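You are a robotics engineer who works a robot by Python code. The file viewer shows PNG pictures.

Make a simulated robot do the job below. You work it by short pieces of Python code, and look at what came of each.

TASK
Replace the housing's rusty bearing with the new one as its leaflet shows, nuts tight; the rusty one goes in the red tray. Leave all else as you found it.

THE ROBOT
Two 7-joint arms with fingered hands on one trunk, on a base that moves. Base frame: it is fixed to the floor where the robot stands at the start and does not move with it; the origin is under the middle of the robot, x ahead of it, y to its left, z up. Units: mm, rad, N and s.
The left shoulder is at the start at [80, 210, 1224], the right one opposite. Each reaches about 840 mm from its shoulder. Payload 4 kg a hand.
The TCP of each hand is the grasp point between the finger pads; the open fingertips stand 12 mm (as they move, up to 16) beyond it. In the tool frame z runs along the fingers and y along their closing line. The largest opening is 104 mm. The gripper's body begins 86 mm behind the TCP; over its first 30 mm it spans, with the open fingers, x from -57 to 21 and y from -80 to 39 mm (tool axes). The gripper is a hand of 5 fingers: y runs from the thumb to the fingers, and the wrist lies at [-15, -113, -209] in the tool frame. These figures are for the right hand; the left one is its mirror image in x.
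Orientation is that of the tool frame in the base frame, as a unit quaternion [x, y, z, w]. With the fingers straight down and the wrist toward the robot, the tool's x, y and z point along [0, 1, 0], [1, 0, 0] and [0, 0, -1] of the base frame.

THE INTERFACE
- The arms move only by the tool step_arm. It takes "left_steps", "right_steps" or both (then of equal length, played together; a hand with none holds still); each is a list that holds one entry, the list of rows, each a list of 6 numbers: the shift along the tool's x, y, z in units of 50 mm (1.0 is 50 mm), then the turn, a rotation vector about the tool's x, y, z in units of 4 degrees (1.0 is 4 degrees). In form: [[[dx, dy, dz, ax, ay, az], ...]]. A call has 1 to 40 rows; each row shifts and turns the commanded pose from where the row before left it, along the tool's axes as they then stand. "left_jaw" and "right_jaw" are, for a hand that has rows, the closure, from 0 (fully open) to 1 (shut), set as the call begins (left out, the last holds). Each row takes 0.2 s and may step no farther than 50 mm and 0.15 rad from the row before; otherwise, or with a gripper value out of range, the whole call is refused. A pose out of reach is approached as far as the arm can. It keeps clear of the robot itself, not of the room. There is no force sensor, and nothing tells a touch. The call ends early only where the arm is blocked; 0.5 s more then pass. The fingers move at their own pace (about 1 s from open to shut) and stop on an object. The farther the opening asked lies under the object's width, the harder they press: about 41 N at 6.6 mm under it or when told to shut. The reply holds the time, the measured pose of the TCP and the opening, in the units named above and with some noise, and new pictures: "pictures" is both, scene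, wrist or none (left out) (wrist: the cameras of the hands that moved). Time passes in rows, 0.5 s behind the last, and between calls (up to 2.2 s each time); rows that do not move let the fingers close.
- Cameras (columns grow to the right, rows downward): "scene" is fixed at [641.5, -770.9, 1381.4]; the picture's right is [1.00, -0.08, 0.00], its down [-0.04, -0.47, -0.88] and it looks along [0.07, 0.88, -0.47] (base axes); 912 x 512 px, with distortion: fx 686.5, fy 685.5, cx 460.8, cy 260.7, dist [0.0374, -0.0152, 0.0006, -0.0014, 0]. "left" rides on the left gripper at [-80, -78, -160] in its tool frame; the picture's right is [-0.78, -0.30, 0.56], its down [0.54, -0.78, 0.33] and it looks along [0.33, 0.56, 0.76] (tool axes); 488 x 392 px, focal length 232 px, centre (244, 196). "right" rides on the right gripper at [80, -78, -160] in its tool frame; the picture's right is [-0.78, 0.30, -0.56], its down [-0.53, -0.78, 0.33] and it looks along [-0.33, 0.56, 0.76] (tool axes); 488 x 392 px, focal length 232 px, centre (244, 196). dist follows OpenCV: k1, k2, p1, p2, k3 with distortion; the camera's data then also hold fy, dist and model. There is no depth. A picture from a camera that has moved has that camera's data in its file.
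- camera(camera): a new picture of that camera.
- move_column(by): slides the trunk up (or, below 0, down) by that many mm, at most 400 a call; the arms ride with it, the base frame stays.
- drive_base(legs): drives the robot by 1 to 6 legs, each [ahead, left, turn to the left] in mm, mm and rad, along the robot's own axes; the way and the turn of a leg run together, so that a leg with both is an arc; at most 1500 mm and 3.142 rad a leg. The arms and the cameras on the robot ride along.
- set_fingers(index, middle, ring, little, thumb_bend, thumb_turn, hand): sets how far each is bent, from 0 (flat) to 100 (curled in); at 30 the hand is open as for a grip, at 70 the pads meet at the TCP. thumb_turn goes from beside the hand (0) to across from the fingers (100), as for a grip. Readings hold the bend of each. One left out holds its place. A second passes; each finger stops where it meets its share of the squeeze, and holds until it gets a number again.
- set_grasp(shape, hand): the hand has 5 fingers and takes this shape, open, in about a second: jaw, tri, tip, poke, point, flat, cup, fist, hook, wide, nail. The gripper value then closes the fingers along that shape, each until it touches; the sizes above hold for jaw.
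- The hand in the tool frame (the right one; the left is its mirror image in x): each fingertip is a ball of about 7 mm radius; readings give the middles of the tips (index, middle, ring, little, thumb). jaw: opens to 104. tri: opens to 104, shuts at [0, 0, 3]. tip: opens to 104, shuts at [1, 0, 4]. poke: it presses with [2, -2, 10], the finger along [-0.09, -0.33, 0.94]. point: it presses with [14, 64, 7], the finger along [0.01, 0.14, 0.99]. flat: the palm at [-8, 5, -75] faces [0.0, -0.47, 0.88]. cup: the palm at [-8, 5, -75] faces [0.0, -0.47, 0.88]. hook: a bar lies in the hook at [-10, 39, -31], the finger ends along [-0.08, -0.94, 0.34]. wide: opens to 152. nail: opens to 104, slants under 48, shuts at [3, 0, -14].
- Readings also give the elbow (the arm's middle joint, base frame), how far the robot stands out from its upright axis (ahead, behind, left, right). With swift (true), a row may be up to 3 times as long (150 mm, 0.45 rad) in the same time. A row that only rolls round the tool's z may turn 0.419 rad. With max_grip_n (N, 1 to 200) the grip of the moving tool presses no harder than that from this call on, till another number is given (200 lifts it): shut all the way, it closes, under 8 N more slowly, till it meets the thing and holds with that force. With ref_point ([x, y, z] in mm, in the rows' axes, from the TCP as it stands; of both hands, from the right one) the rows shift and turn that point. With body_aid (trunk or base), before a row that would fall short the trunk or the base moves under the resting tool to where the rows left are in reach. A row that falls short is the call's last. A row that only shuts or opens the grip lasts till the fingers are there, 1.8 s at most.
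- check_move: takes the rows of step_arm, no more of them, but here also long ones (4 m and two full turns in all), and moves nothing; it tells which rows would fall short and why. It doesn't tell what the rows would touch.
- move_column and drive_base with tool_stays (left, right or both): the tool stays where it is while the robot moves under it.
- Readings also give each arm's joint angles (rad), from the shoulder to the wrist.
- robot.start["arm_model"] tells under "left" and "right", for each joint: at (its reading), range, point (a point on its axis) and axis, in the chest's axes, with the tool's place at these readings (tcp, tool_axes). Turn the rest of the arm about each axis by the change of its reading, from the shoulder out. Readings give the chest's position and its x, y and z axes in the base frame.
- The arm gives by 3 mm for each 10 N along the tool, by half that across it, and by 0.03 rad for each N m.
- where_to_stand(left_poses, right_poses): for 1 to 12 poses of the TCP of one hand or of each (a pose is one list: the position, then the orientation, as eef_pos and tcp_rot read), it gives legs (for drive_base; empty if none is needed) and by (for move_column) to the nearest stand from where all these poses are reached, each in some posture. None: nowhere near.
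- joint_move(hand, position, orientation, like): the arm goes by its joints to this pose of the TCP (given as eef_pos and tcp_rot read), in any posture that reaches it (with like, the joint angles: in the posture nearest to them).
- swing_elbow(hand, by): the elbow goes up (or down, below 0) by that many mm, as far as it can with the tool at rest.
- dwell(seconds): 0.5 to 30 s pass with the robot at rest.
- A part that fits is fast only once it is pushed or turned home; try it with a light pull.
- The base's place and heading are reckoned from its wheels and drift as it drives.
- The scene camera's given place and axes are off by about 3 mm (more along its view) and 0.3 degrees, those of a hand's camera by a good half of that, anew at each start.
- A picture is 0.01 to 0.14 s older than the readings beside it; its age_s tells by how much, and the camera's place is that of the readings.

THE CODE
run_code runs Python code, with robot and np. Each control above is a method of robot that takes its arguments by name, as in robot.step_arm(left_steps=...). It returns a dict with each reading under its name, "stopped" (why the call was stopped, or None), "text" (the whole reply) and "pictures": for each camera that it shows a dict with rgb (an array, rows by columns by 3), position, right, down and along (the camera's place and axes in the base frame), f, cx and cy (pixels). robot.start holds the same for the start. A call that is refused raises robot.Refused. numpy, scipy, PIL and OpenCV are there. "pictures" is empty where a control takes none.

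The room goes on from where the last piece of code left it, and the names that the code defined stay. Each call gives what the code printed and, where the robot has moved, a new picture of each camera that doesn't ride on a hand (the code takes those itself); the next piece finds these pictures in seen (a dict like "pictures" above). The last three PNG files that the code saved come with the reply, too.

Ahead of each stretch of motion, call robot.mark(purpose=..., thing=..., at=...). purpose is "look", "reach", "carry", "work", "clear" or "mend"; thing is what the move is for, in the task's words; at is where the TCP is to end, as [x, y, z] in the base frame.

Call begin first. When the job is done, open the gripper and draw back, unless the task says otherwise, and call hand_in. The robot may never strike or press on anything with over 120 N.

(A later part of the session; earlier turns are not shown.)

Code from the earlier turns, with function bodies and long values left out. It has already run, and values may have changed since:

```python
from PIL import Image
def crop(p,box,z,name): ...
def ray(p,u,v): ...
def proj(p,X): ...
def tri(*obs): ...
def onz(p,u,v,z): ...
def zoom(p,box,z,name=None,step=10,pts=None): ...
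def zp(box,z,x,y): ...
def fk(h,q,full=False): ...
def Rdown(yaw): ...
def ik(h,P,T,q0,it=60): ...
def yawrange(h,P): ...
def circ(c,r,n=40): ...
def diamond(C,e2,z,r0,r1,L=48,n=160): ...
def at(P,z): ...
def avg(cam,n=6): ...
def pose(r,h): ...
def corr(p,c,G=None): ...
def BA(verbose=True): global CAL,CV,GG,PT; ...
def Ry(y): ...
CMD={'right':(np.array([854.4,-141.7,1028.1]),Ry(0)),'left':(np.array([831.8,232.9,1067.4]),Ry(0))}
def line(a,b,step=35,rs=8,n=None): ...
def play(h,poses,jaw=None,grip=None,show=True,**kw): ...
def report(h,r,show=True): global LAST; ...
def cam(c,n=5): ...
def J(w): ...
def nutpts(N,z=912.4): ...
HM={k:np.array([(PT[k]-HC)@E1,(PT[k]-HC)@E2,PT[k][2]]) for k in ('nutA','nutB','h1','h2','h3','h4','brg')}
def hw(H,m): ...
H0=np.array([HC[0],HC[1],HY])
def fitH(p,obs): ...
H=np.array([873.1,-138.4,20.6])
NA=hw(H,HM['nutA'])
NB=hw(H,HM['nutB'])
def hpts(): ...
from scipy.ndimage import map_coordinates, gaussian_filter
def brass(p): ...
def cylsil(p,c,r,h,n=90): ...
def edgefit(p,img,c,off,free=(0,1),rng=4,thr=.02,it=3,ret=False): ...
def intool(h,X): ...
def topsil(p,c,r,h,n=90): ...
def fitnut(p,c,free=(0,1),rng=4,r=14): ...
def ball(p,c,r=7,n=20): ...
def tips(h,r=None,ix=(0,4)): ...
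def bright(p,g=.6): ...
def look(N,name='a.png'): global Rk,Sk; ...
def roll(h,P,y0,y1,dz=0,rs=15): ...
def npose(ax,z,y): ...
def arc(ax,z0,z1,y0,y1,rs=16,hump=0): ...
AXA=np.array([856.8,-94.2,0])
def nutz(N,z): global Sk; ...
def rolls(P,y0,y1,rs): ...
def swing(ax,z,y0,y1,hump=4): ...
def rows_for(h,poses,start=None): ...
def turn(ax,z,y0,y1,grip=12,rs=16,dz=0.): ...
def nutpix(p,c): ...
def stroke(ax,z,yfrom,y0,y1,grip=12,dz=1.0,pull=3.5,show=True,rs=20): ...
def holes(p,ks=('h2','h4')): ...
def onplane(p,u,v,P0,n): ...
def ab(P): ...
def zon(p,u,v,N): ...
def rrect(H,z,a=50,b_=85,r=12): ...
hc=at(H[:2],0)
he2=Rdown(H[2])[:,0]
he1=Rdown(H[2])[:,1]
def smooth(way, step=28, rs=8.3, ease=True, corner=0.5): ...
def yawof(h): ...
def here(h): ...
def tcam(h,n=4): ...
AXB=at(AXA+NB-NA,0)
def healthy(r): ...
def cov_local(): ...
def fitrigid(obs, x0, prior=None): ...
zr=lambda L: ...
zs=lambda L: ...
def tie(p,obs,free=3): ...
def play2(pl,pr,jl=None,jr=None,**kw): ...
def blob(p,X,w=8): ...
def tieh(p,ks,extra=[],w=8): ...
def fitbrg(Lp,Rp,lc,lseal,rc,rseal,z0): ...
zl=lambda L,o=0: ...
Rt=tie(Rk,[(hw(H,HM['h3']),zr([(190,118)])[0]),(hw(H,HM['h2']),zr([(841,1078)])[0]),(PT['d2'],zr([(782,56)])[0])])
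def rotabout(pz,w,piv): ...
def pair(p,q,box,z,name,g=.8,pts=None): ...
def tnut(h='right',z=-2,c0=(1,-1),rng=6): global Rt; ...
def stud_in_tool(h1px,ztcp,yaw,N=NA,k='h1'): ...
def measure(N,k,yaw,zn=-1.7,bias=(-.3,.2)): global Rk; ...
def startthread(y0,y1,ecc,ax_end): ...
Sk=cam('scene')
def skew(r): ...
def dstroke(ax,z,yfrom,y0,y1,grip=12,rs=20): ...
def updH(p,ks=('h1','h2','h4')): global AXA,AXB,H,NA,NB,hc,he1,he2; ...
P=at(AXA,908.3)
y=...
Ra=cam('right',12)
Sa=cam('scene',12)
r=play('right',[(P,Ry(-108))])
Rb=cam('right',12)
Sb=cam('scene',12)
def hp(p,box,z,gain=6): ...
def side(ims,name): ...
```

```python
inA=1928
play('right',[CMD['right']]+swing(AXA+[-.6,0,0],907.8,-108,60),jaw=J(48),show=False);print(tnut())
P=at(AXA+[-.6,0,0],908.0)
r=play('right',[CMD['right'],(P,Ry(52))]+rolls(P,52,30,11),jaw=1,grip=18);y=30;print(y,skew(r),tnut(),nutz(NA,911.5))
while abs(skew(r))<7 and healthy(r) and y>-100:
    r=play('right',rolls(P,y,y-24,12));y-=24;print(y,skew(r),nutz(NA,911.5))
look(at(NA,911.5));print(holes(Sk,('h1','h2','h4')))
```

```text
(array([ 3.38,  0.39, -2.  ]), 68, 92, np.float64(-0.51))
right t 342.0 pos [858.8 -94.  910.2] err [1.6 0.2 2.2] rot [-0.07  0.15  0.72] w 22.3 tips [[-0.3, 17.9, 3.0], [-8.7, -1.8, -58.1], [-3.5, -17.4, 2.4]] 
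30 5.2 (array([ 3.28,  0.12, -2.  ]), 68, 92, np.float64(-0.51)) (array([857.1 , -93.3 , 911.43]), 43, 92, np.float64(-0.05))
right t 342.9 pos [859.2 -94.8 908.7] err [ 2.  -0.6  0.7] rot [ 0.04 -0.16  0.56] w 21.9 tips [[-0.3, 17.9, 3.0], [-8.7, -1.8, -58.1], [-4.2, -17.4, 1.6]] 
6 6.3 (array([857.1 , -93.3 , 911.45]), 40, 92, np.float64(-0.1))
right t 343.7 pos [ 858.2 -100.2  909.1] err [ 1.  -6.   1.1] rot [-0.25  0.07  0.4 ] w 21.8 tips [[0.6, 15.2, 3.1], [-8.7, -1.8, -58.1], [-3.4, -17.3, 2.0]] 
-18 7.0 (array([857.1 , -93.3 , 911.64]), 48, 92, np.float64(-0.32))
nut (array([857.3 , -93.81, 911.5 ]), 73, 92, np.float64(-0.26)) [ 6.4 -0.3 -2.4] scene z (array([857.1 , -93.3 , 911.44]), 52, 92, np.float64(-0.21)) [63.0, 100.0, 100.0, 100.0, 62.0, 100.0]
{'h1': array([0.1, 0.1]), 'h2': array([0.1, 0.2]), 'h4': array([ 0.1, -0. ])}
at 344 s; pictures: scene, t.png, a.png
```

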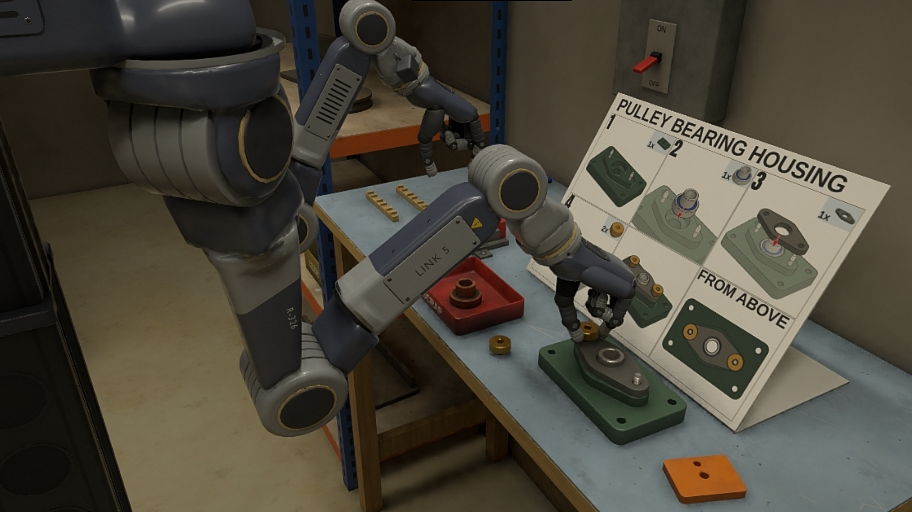

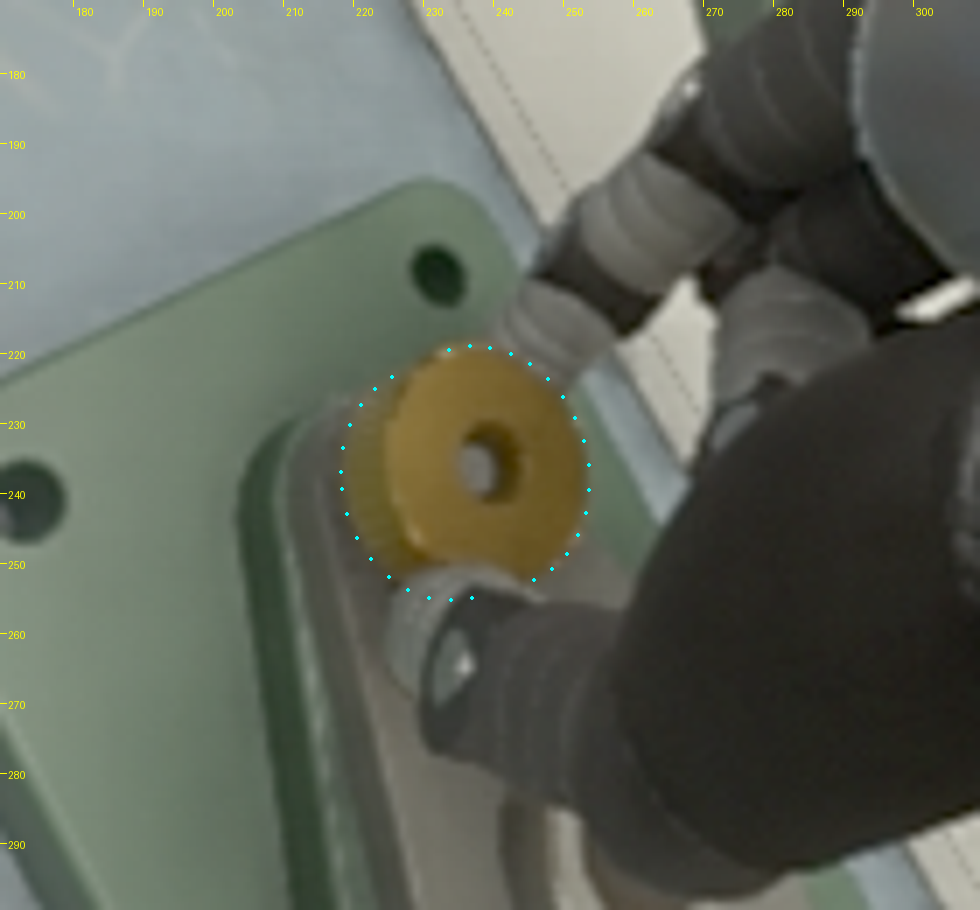

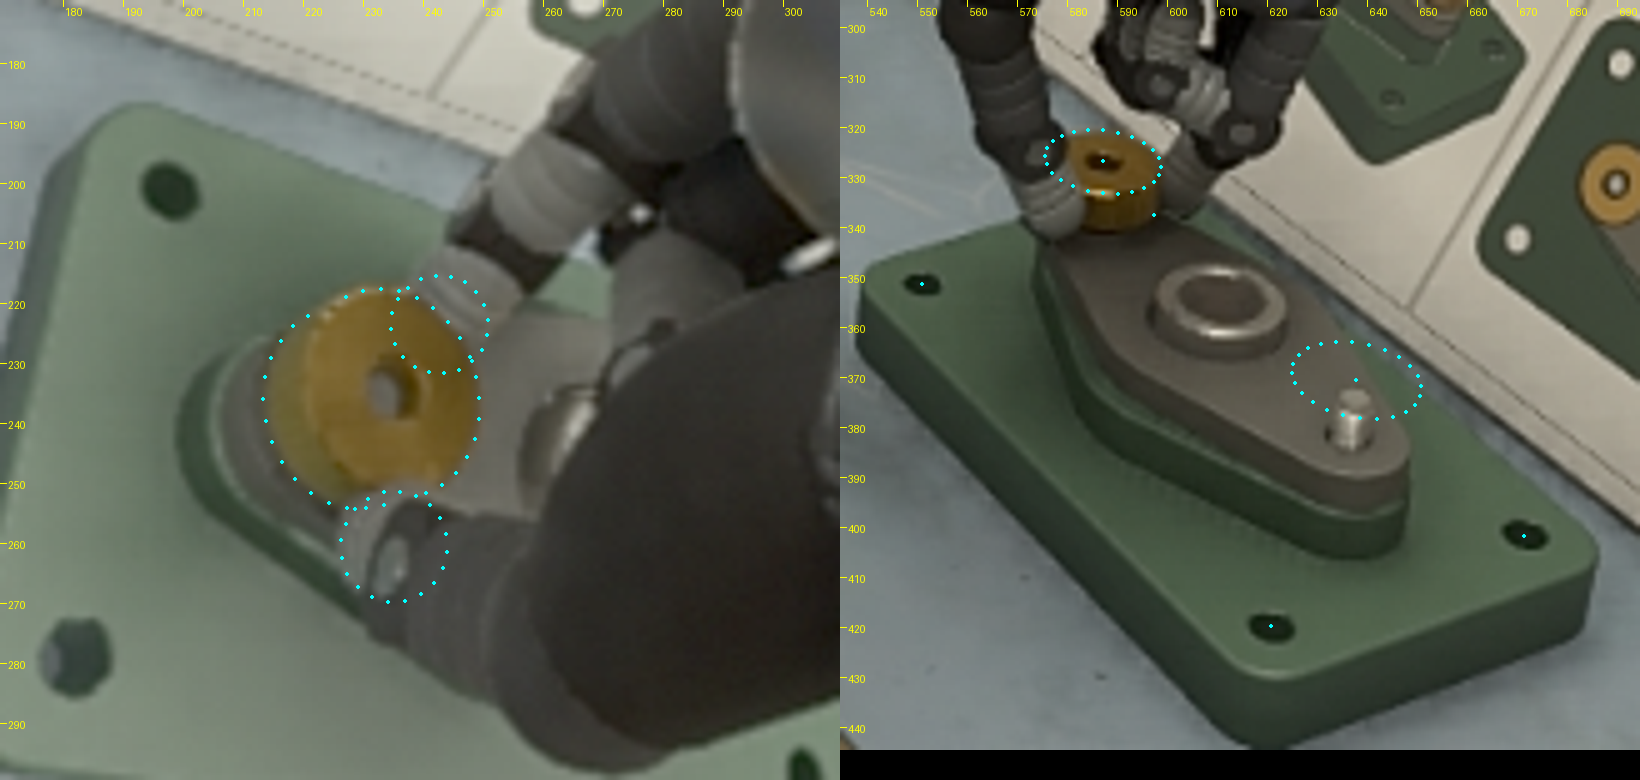

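```python
r=play('right',[CMD['right']]+rolls(P,-18,10,14),jaw=J(44))
t=tnut();print(t);Sa=cam('scene',10)
Rk=cam('right');zoom(bright(Rt),(200,190,290,290),10,'a.png',pts=np.vstack([ball(Rt,np.array(r['right_fingertips'][i])) for i in (0,4)]+[t[0]]))
```

```text
right t 345.6 pos [859.9 -93.6 910.4] err [2.7 0.6 2.4] rot [-0.15  0.21  0.61] w 43.4 tips [[0.3, 27.9, 4.2], [-8.9, -4.0, -48.9], [-0.5, -30.4, 3.1]] 
(array([ 3.61, -1.32, -2.  ]), 80, 92, np.float64(-0.34))
at 346 s; pictures: scene, t.png, a.png
```

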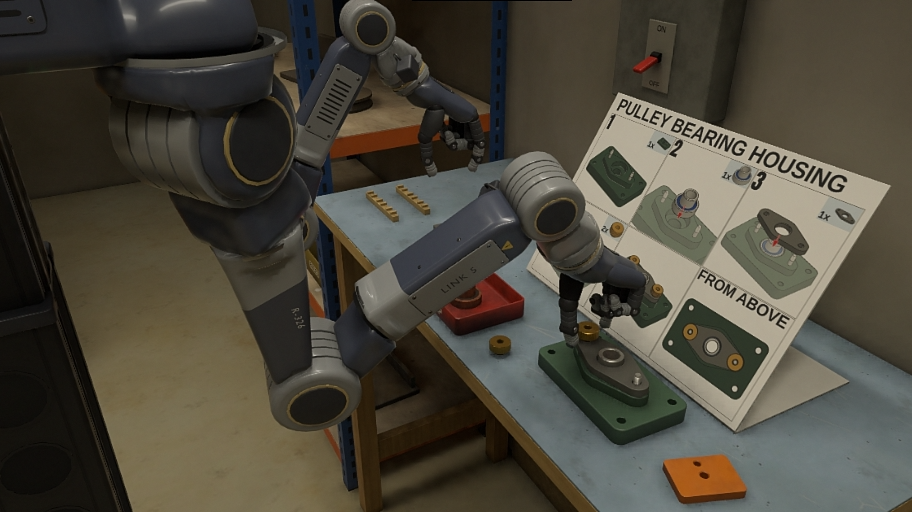

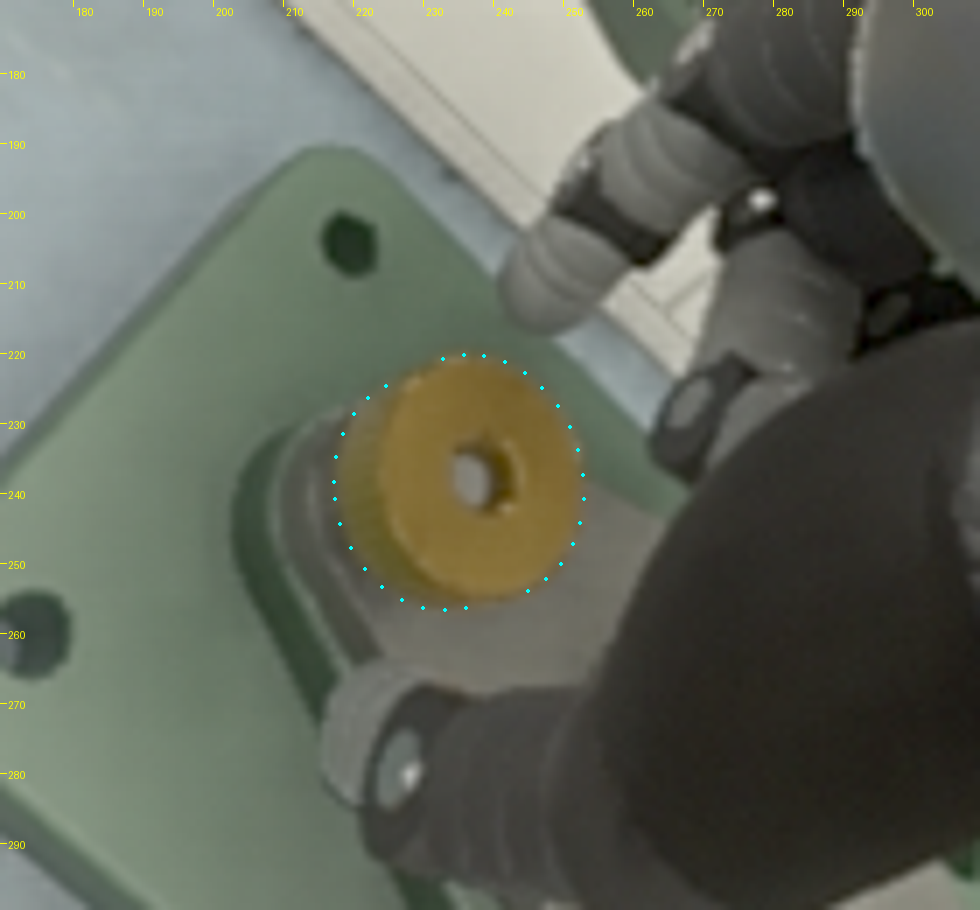

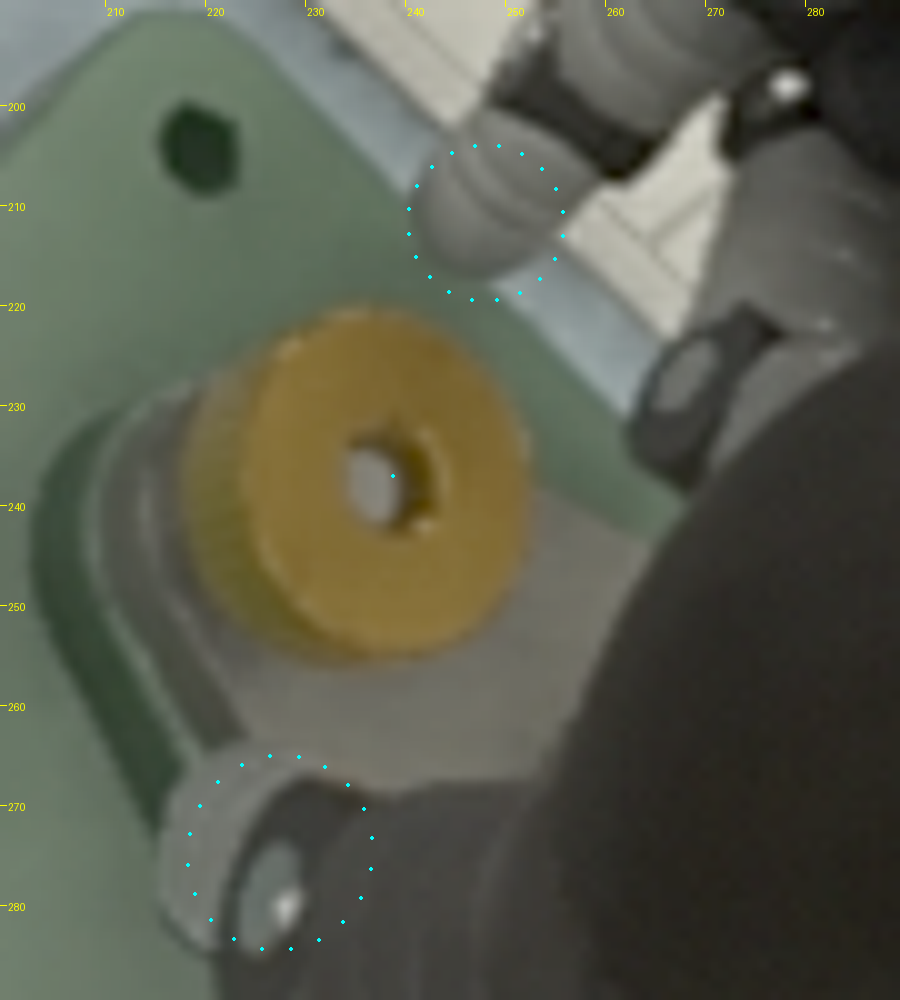

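```python
P,T=CMD['right'];P=P+T@[3.0,-.3,0]
r=play('right',[(P,T)],show=False);print(tnut())
r=play('right',[(P,T)],jaw=1,grip=28);print(skew(r),tnut());Sa=cam('scene',10);Ra=cam('right',10)
seq=[Sa];seqR=[Ra];y=10
for i in range(3):
    r=play('right',rolls(P,y,y-12,6));y-=12;t=tnut();seq.append(cam('scene',10));seqR.append(cam('right',10));hs=holes(seq[-1],('h1','h2','h4'));print(y,skew(r),t,hs)
    if abs(t[0][0]-.5)>4 or abs(skew(r))>18 or max(np.abs(v).max() for v in hs.values())>1:break
side([hp(q,(573,320,601,346),15,16) for q in seq],'a.png');side([zoom(bright(q),(210,205,270,280),7) for q in seqR],'b.png')
```

```text
(array([ 0.12, -0.15, -2.  ]), 80, 92, np.float64(-0.38))
right t 348.0 pos [857.3 -92.7 909.9] err [ 1.9 -0.9  1.9] rot [-0.09  0.31  0.35] w 18.2 tips [[-0.5, 17.8, 4.1], [-7.4, -4.2, -54.2], [1.4, -18.1, 2.8]] 
-3.0 (array([ 0.06, -0.66, -2.  ]), 59, 92, np.float64(-0.38))
right t 348.8 pos [856.9 -89.9 910. ] err [1.5 1.9 2. ] rot [0.06 0.09 0.57] w 17.3 tips [[-0.5, 17.8, 4.1], [-7.3, -2.6, -59.5], [-3.6, -17.2, 2.6]] 
-2 5.1 (array([-1.63, -0.29, -2.  ]), 60, 92, np.float64(-0.43)) {'h1': array([0.1, 0.1]), 'h2': array([0.1, 0.2]), 'h4': array([ 0.1, -0. ])}
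right t 349.7 pos [855.9 -90.  910.7] err [0.5 1.8 2.7] rot [ 0.01 -0.16  0.95] w 17.1 tips [[1.8, 16.6, 3.5], [-7.3, -2.6, -59.5], [-5.5, -17.0, 1.9]] 
-14 12.3 (array([-1.9 , -0.03, -2.  ]), 57, 92, np.float64(-0.32)) {'h1': array([0.1, 0.1]), 'h2': array([0.1, 0.2]), 'h4': array([ 0.1, -0. ])}
right t 350.5 pos [856.5 -89.5 909.5] err [1.1 2.3 1.5] rot [ 0.07 -0.25  0.86] w 17.0 tips [[1.0, 17.1, 4.4], [-7.3, -2.6, -59.5], [-5.0, -17.3, 2.8]] 
-26 9.9 (array([-0.99, -0.4 , -2.  ]), 59, 92, np.float64(-0.4)) {'h1': array([0.1, 0.1]), 'h2': array([0.1, 0.2]), 'h4': array([ 0.1, -0. ])}
at 350 s; pictures: scene, t.png, a.png, b.png
```

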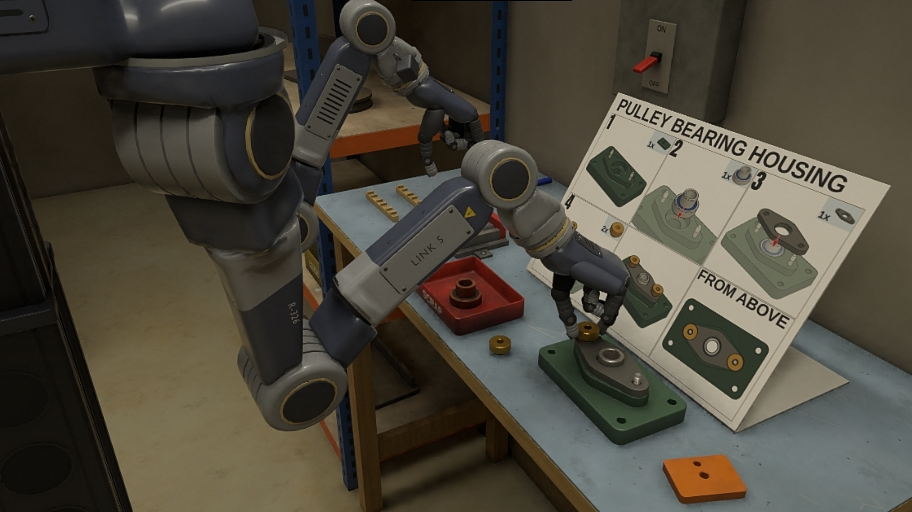

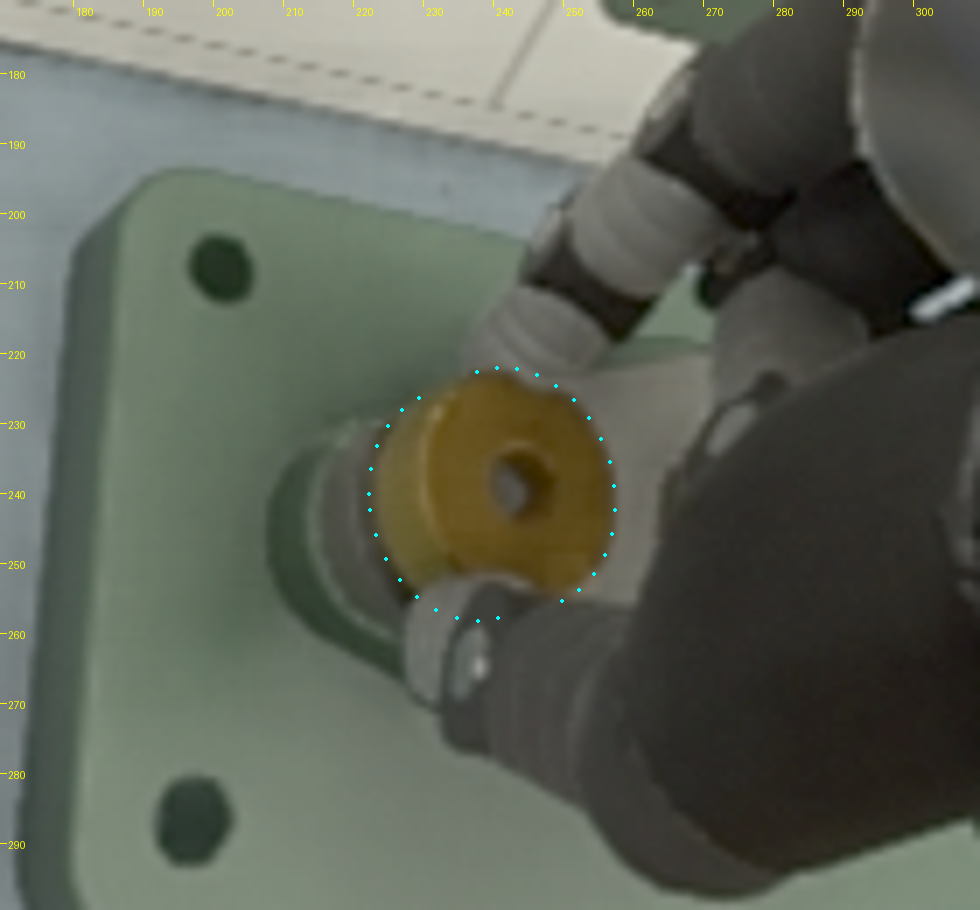

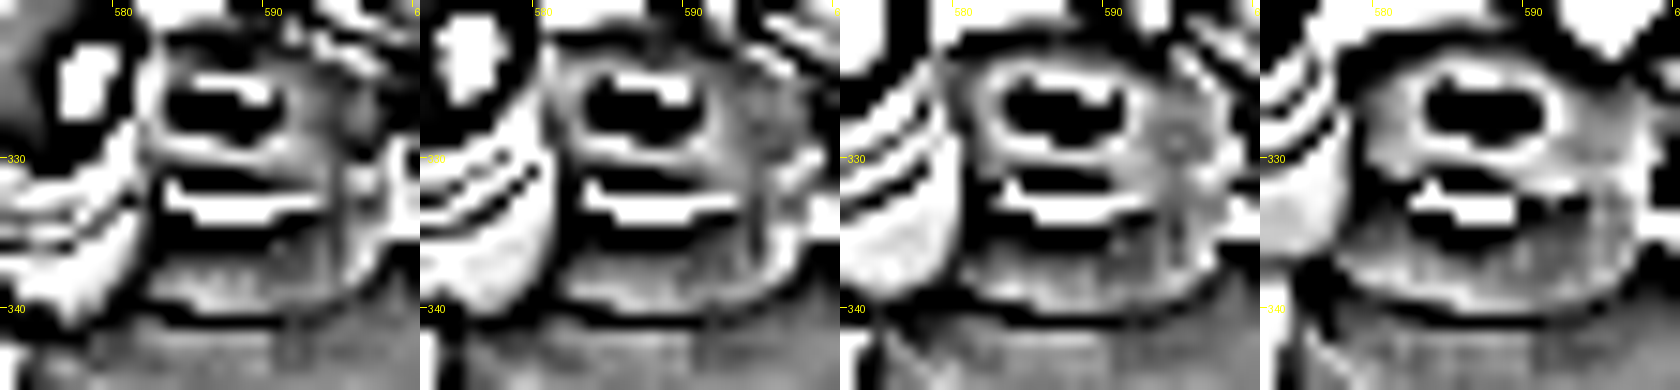

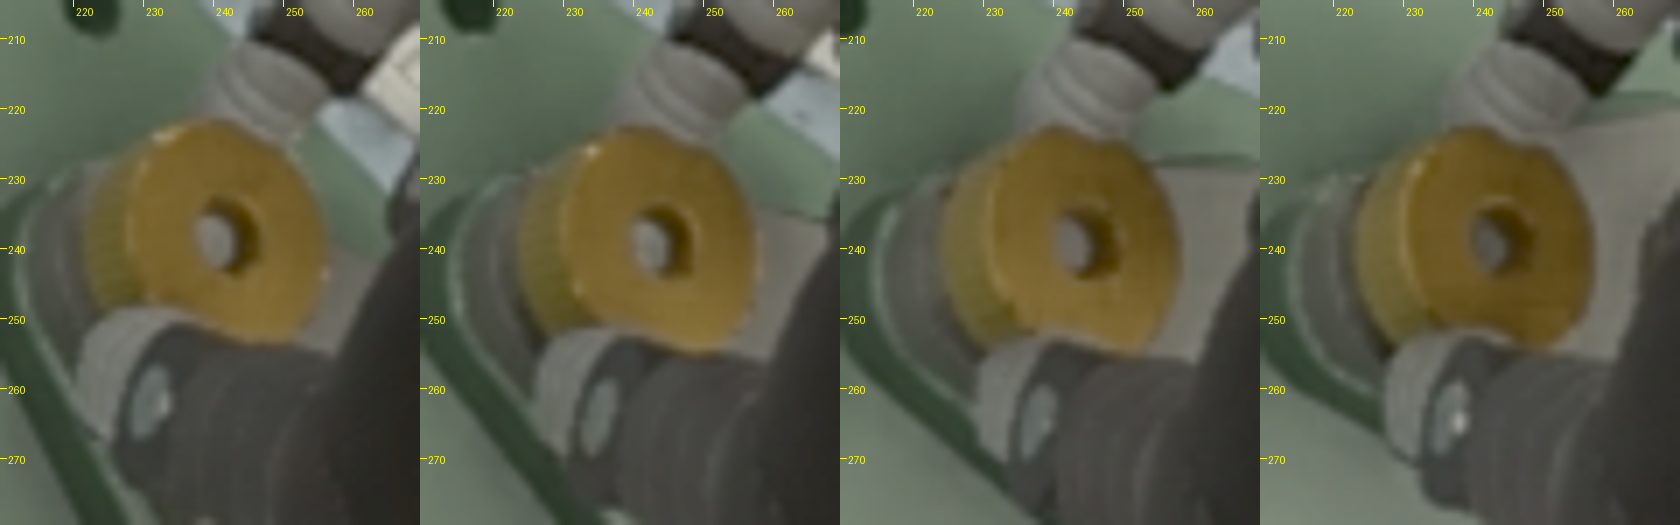

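```python
def knurl(p,N,z=911.5):
    c=fitnut(p,at(N,z),rng=5)[0];d=p['position']-c;a0=np.arctan2(d[1],d[0])
    a=a0+np.radians(np.arange(-52,30,.5)) 
    g=p['rgb'].astype(float)[...,:2].mean(2);prof=0
    for dz in np.arange(2.5,9,.5):
        X=c+np.stack([14*np.cos(a),14*np.sin(a),0*a-dz],1);uv=proj(p,X);prof=prof+map_coordinates(g,[uv[:,1],uv[:,0]],order=5)
    from scipy.ndimage import gaussian_filter1d as g1
    pr=prof/g1(prof,8)-1;w=np.hanning(len(a))
    sp={n:(pr*w*np.exp(-1j*n*a)).sum()/w.sum() for n in range(28,70)};return sp
for q in seqR+[Rb]:
    sp=knurl(q,NA);n=max(sp,key=lambda k:abs(sp[k]));print(n,round(abs(sp[n]),4),{k:(round(abs(sp[k]),4),round(float(np.degrees(-np.angle(sp[k]))/k%(360/k)),1)) for k in (40,44,48)})
```

```text
40 0.0148 {40: (np.float64(0.0148), 4.1), 44: (np.float64(0.0095), 2.1), 48: (np.float64(0.0021), 1.8)}
41 0.0093 {40: (np.float64(0.0092), 5.6), 44: (np.float64(0.0073), 1.8), 48: (np.float64(0.0024), 6.1)}
41 0.0046 {40: (np.float64(0.0043), 4.7), 44: (np.float64(0.0035), 0.5), 48: (np.float64(0.0009), 4.6)}
43 0.0025 {40: (np.float64(0.0019), 1.7), 44: (np.float64(0.0024), 4.8), 48: (np.float64(0.0019), 6.6)}
36 0.0116 {40: (np.float64(0.0097), 9.0), 44: (np.float64(0.0063), 4.5), 48: (np.float64(0.0027), 0.7)}
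at 350 s; pictures: none, as the robot has not moved
```

```python
def kph(p,N):
    sp=knurl(p,N);return round(float(abs(sp[40])),4),round(float(np.degrees(-np.angle(sp[40]))/40%9),1)
seq=seq[-1:];seqR=seqR[-1:]
for i in range(2):
    r=play('right',rolls(P,y,y-13.5,6.75));y-=13.5;t=tnut();seq.append(cam('scene',10));seqR.append(cam('right',14));hs=holes(seq[-1],('h1','h2','h4'));print(y,skew(r),t,hs,kph(seqR[-1],NA))
    if abs(t[0][0]-.5)>4 or abs(skew(r))>18 or max(np.abs(v).max() for v in hs.values())>1:break
side([hp(q,(573,320,601,346),18,16) for q in seq],'a.png');side([hp(q,(215,215,262,262),11,16) for q in seqR],'b.png')
```

```text
right t 351.2 pos [856.5 -90.4 909.3] err [1.1 1.4 1.3] rot [ 0.09 -0.5   1.36] w 17.1 tips [[1.0, 17.1, 4.4], [-7.3, -2.6, -59.5], [-6.4, -17.0, 3.2]] 
-39.5 12.2 (array([-1.12, -0.46, -2.  ]), 55, 92, np.float64(-0.56)) {'h1': array([0.1, 0.1]), 'h2': array([0.1, 0.2]), 'h4': array([ 0.1, -0. ])} (0.0041, 3.4)
right t 352.1 pos [859.4 -92.4 910.1] err [ 4.  -0.6  2.1] rot [ 0.17 -0.3   0.23] w 12.3 tips [[4.6, -3.9, -2.7], [-7.6, -1.3, -59.5], [13.8, 16.2, -12.0]] 
-53.0 -155.4 (array([ 2.39, -2.39, -2.  ]), 5, 92, np.float64(0.0)) {'h1': array([-7.9,  5. ]), 'h2': array([-0.6,  1. ]), 'h4': array([-5. , -3.1])} (0.0033, 8.6)
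at 353 s; pictures: scene, t.png, a.png, b.png
```

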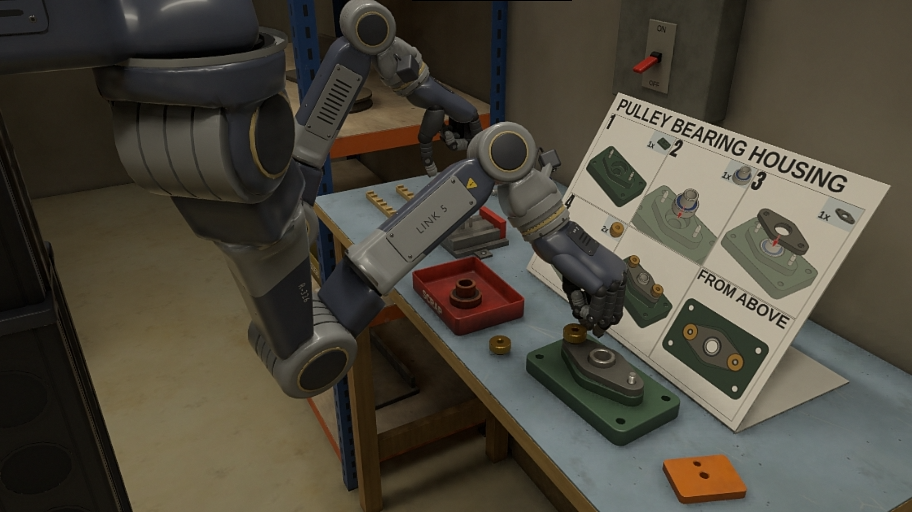

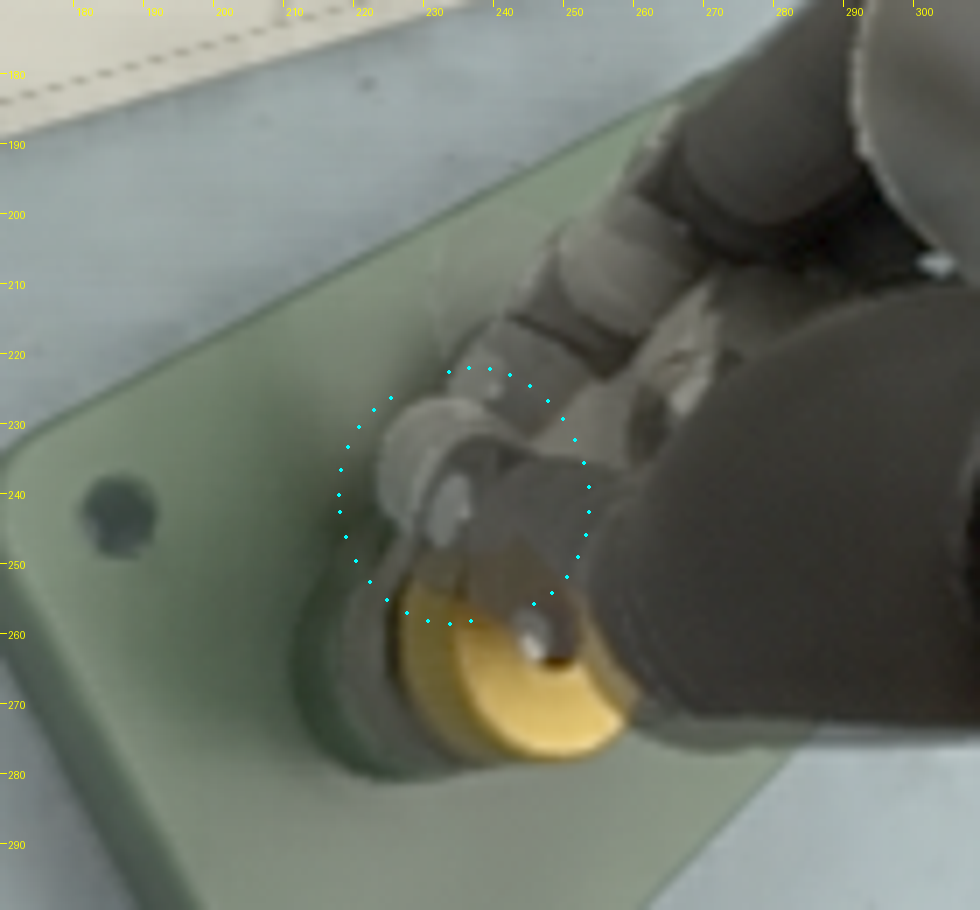

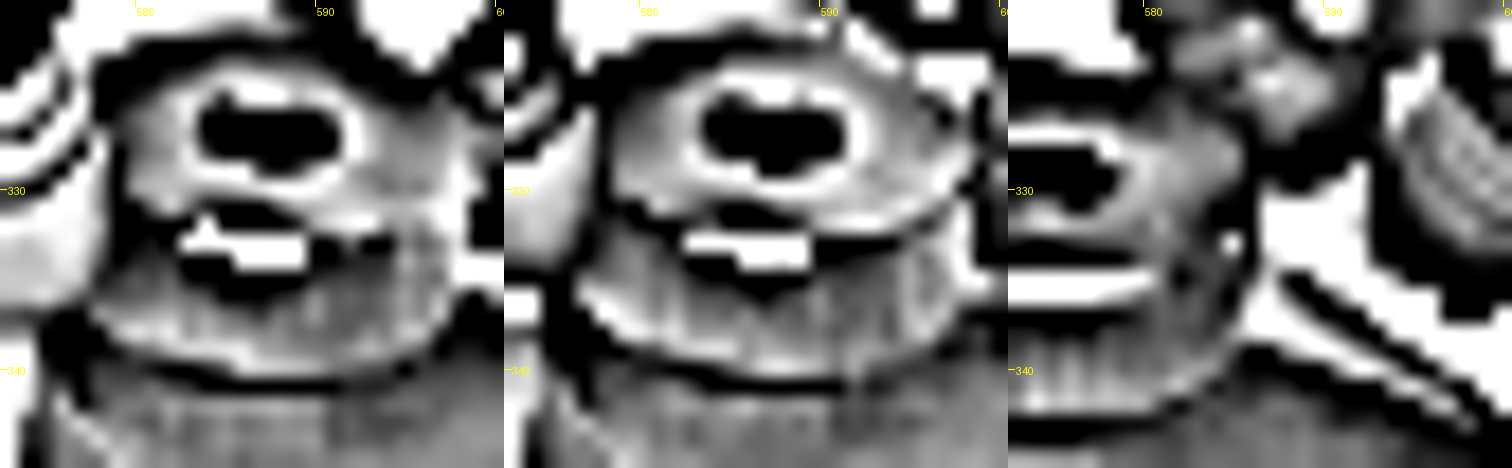

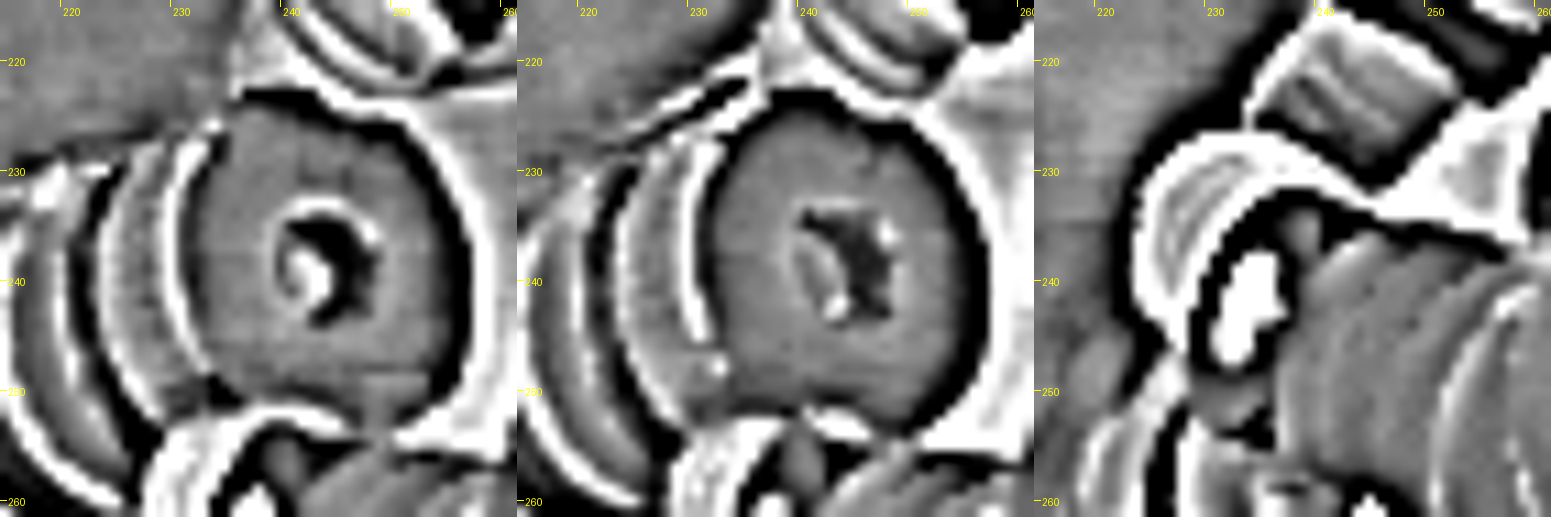

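```python
robot.mark(purpose='mend',thing='left nut',at=at(P,935).tolist())
P,T=CMD['right']
r=play('right',[(P+[3,0,4],T),(P+[3,0,14],Ry(-48)),(P+[0,0,30],Ry(-40))])
Sk=cam('scene',8);Rk=cam('right')
zoom(bright(Sk,.8),(510,300,700,455),7,'a.png',pts=hpts());zoom(bright(Rk),(100,110,380,350),5,'b.png')
```

```text
right t 354.0 pos [855.8 -91.8 939.6] err [0.4 0.  1.6] rot [0.02 0.16 0.3 ] w 0.1 tips [[2.0, 6.3, 4.2], [-9.0, -3.7, -49.3], [2.4, -1.1, 2.0]]
at 354 s; pictures: scene, a.png, b.png
```

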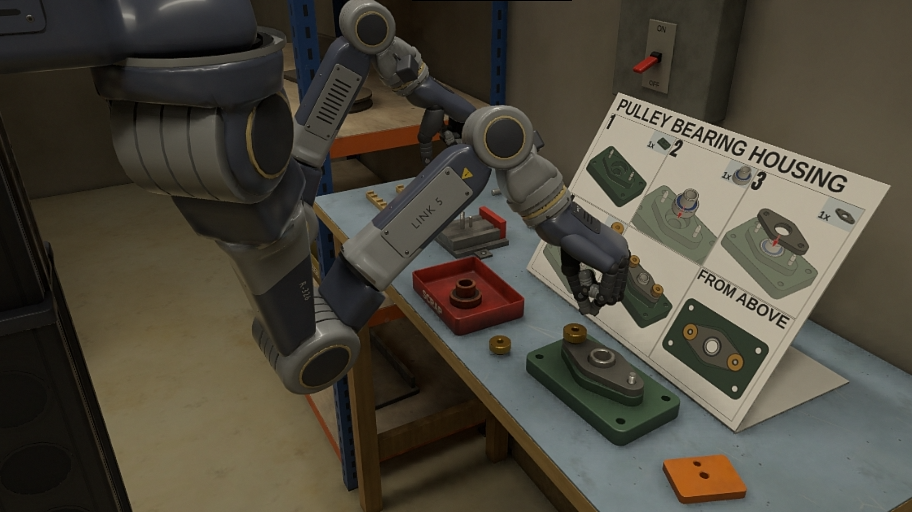

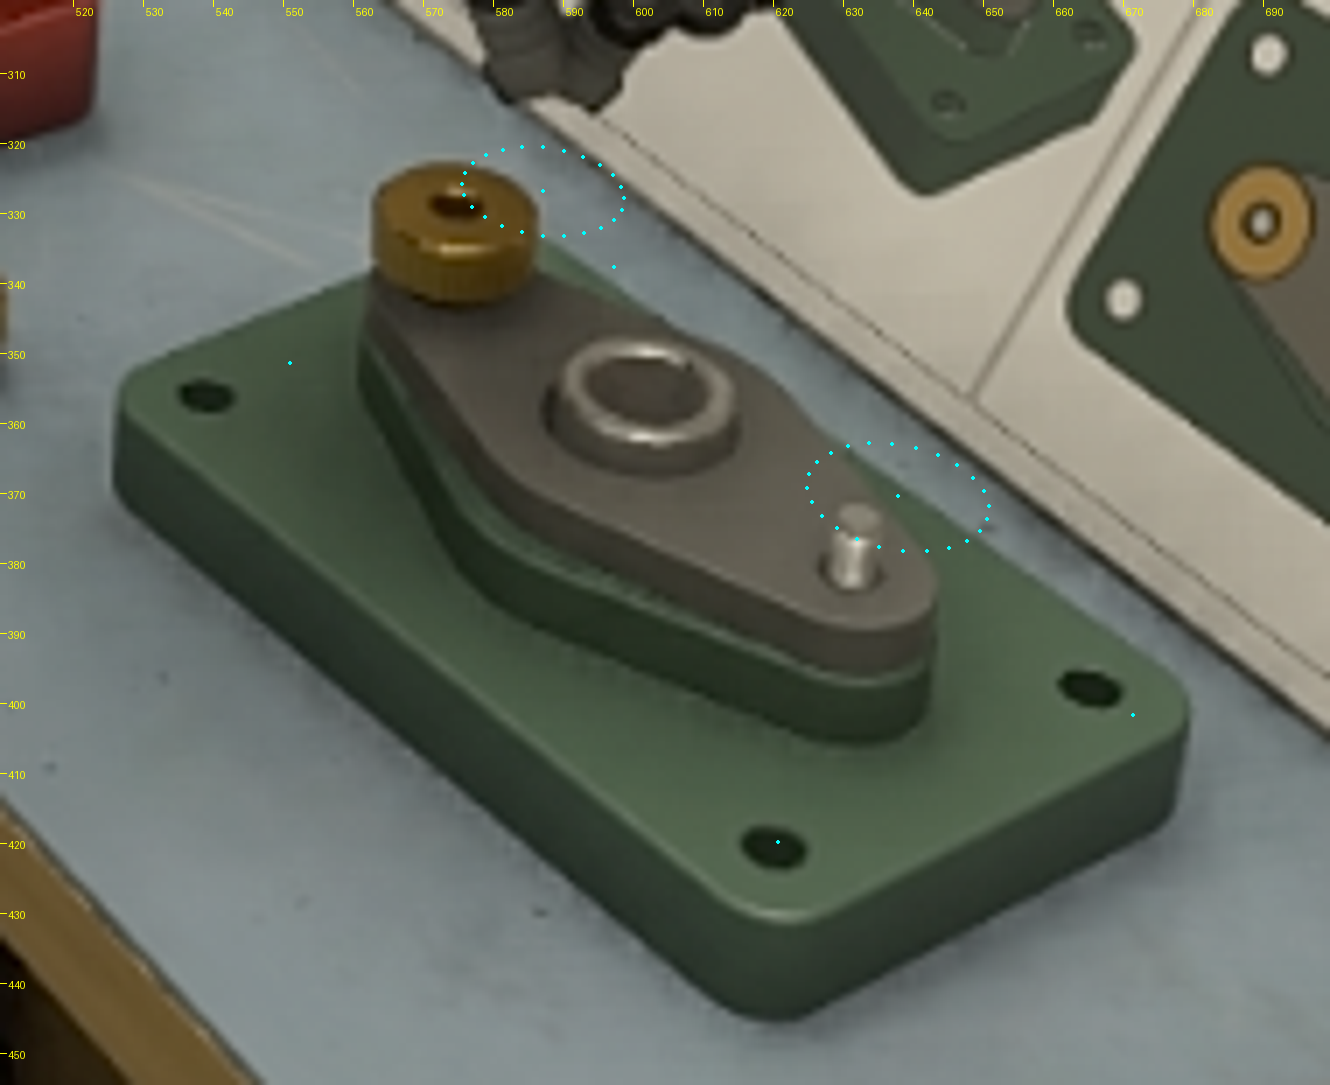

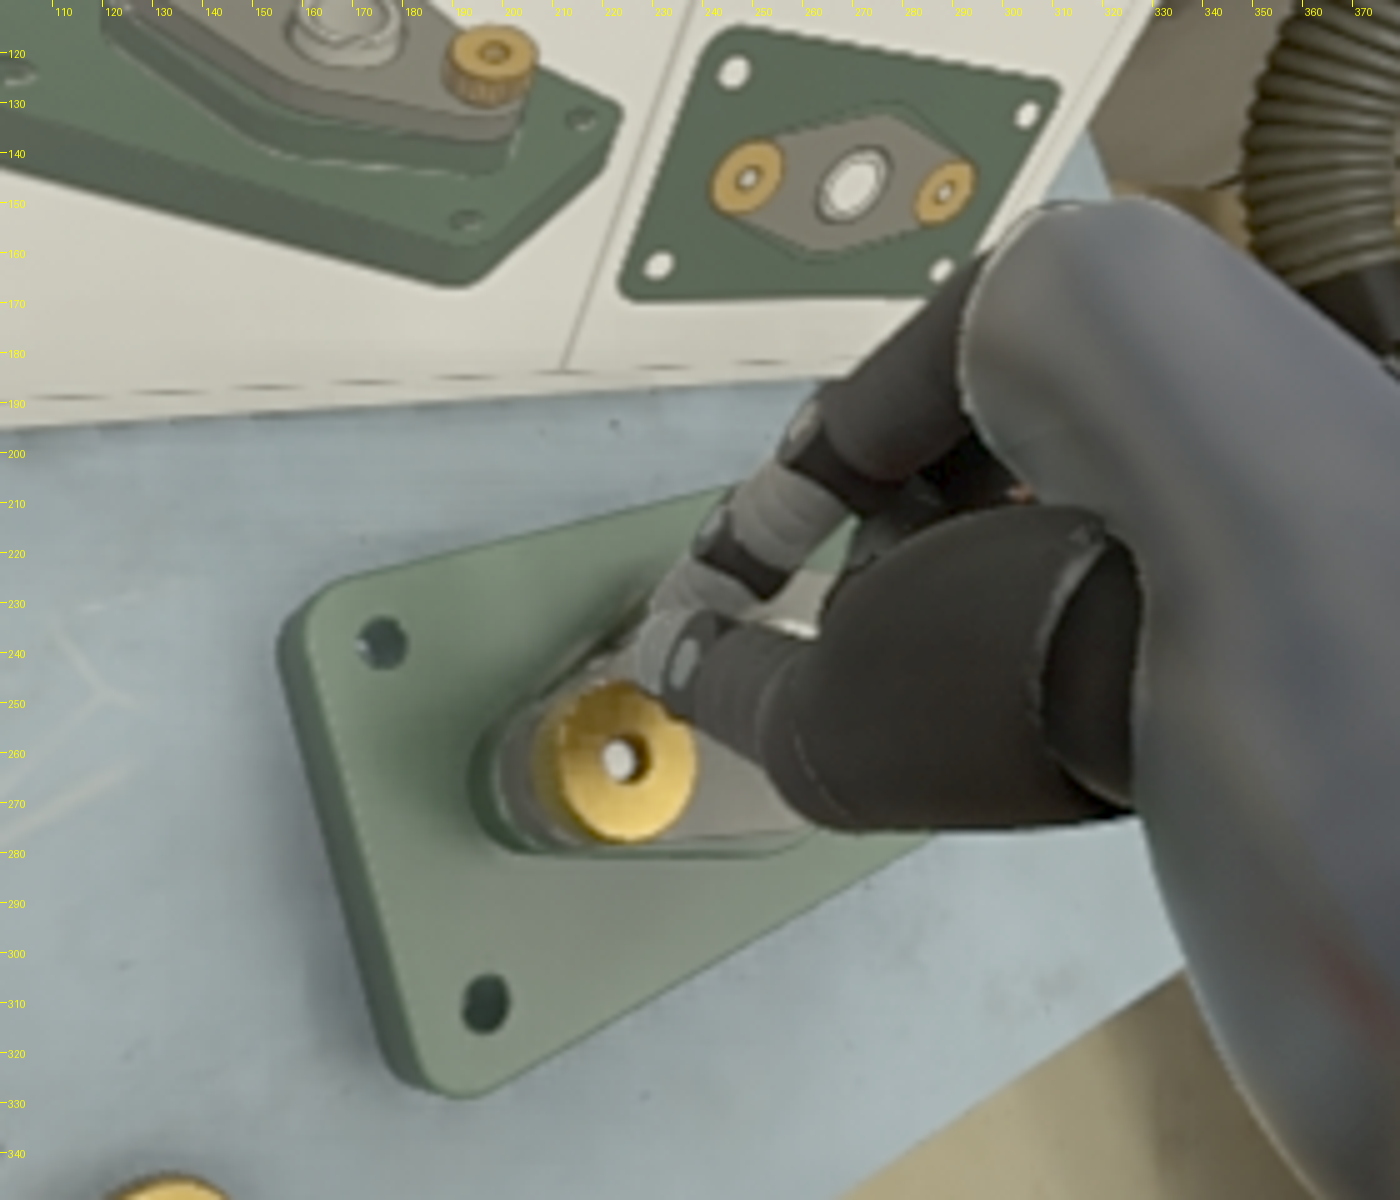

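```python
bb=(510,300)
Hn,e=fitH(Sk,dict(h1=zp(bb,7,206,396),h2=zp(bb,7,774,848),h4=zp(bb,7,1090,688)));print(Hn,e)
a,b_=hw(Hn,HM['nutA']),hw(Hn,HM['nutB']);AXA=AXA+at(a-NA,0);AXB=AXB+at(b_-NB,0);H=Hn;NA,NB=a,b_
updH(Sk);print(H,H-H0,NA,NB,AXB,'nutA z',fitnut(Sk,at(NA,911.3),(2,)),'(911.07 at first)')
he2=Rdown(H[2])[:,0];he1=Rdown(H[2])[:,1]
PBn=np.array([757.5,-46.5,0]);print('parked B in housing frame',ab(PBn))
robot.mark(purpose='reach',thing='right nut',at=at(PBn,865).tolist())
r=play('right',smooth([here('right'),(at(PBn,942),30),(at(PBn,888),45)],step=20),jaw=J(48))
t=tnut(z=889.5-866.5);print(t)
```

```text
[ 862.95 -139.15   27.26] 0.12
dH [-0.18 -0.18 -0.03] 0.12
[ 862.77 -139.33   27.23] [-12.05947074  11.33470544   4.2       ] [840.64759083 -96.54531732 912.00848886] [ 884.89240917 -182.11468268  911.95583626] [ 885.62707121 -182.96743342    0.        ] nutA z (array([840.65, -96.55, 911.52]), 78, 92, np.float64(-0.27)) (911.07 at first)
parked B in housing frame [-51.1 130.7   0. ]
right t 356.9 pos [758.7 -47.4 890.3] err [ 1.2 -0.9  2.3] rot [-0.27 -0.18  0.41] w 47.4 tips [[0.4, 29.9, 4.2], [-9.5, -3.5, -47.1], [-0.1, -32.1, 2.7]] 
(array([ 2.66, -0.07, 23.  ]), 80, 92, np.float64(-0.76))
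at 357 s; pictures: scene, t.png
```

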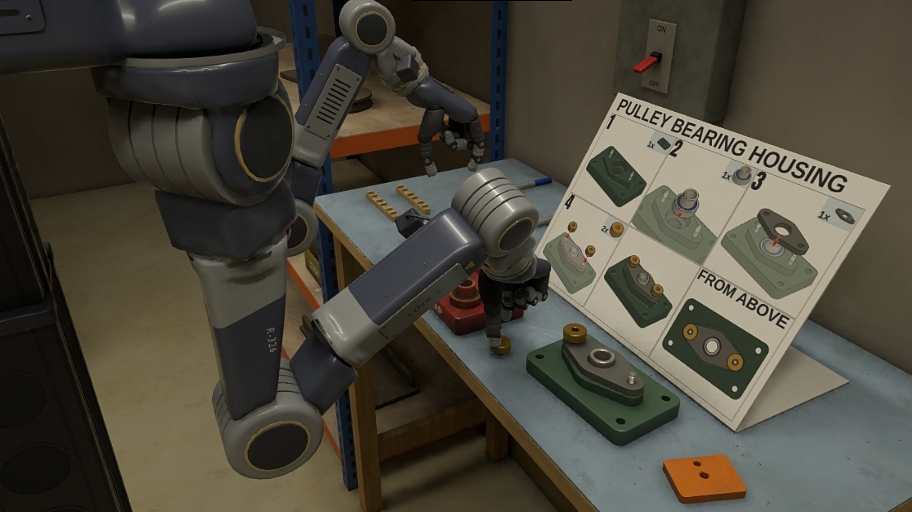

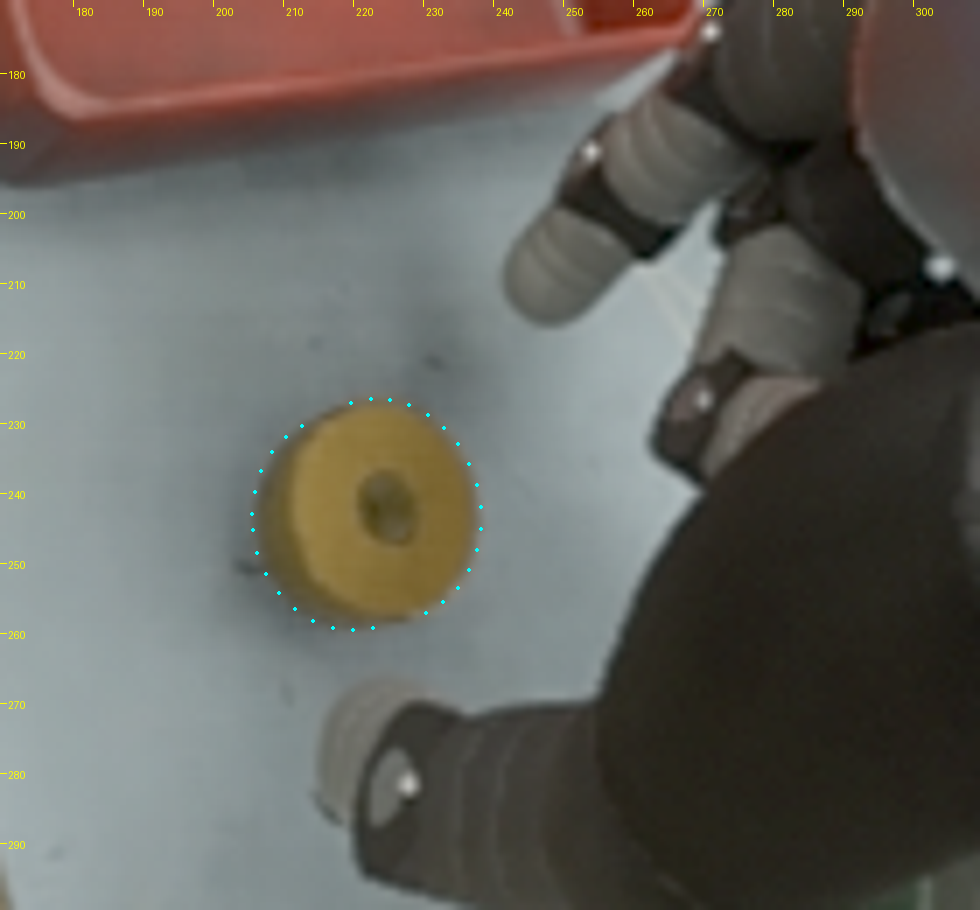

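```python
import inspect
P,T=CMD['right']; d=T@np.r_[t[0][:2]-[1.0,-.5],0]; gB=at(P+d,863.2)
robot.mark(purpose='reach',thing='right nut',at=[float(x) for x in gB])
r=play('right',smooth([here('right'),(at(gB,880),45),(gB,45)],step=10))
t=tnut(z=-2);print(gB,t)
```

```text
right t 357.9 pos [756.6 -45.5 866. ] err [ 0.5 -0.   2.8] rot [-0.13 -0.09  0.29] w 47.4 tips [[0.4, 29.9, 4.2], [-9.5, -3.5, -47.1], [-0.1, -32.1, 2.7]] 
[756.12142147 -45.48018568 863.2       ] (array([ 1.17, -0.74, -2.  ]), 86, 92, np.float64(-0.78))
at 358 s; pictures: scene, t.png
```

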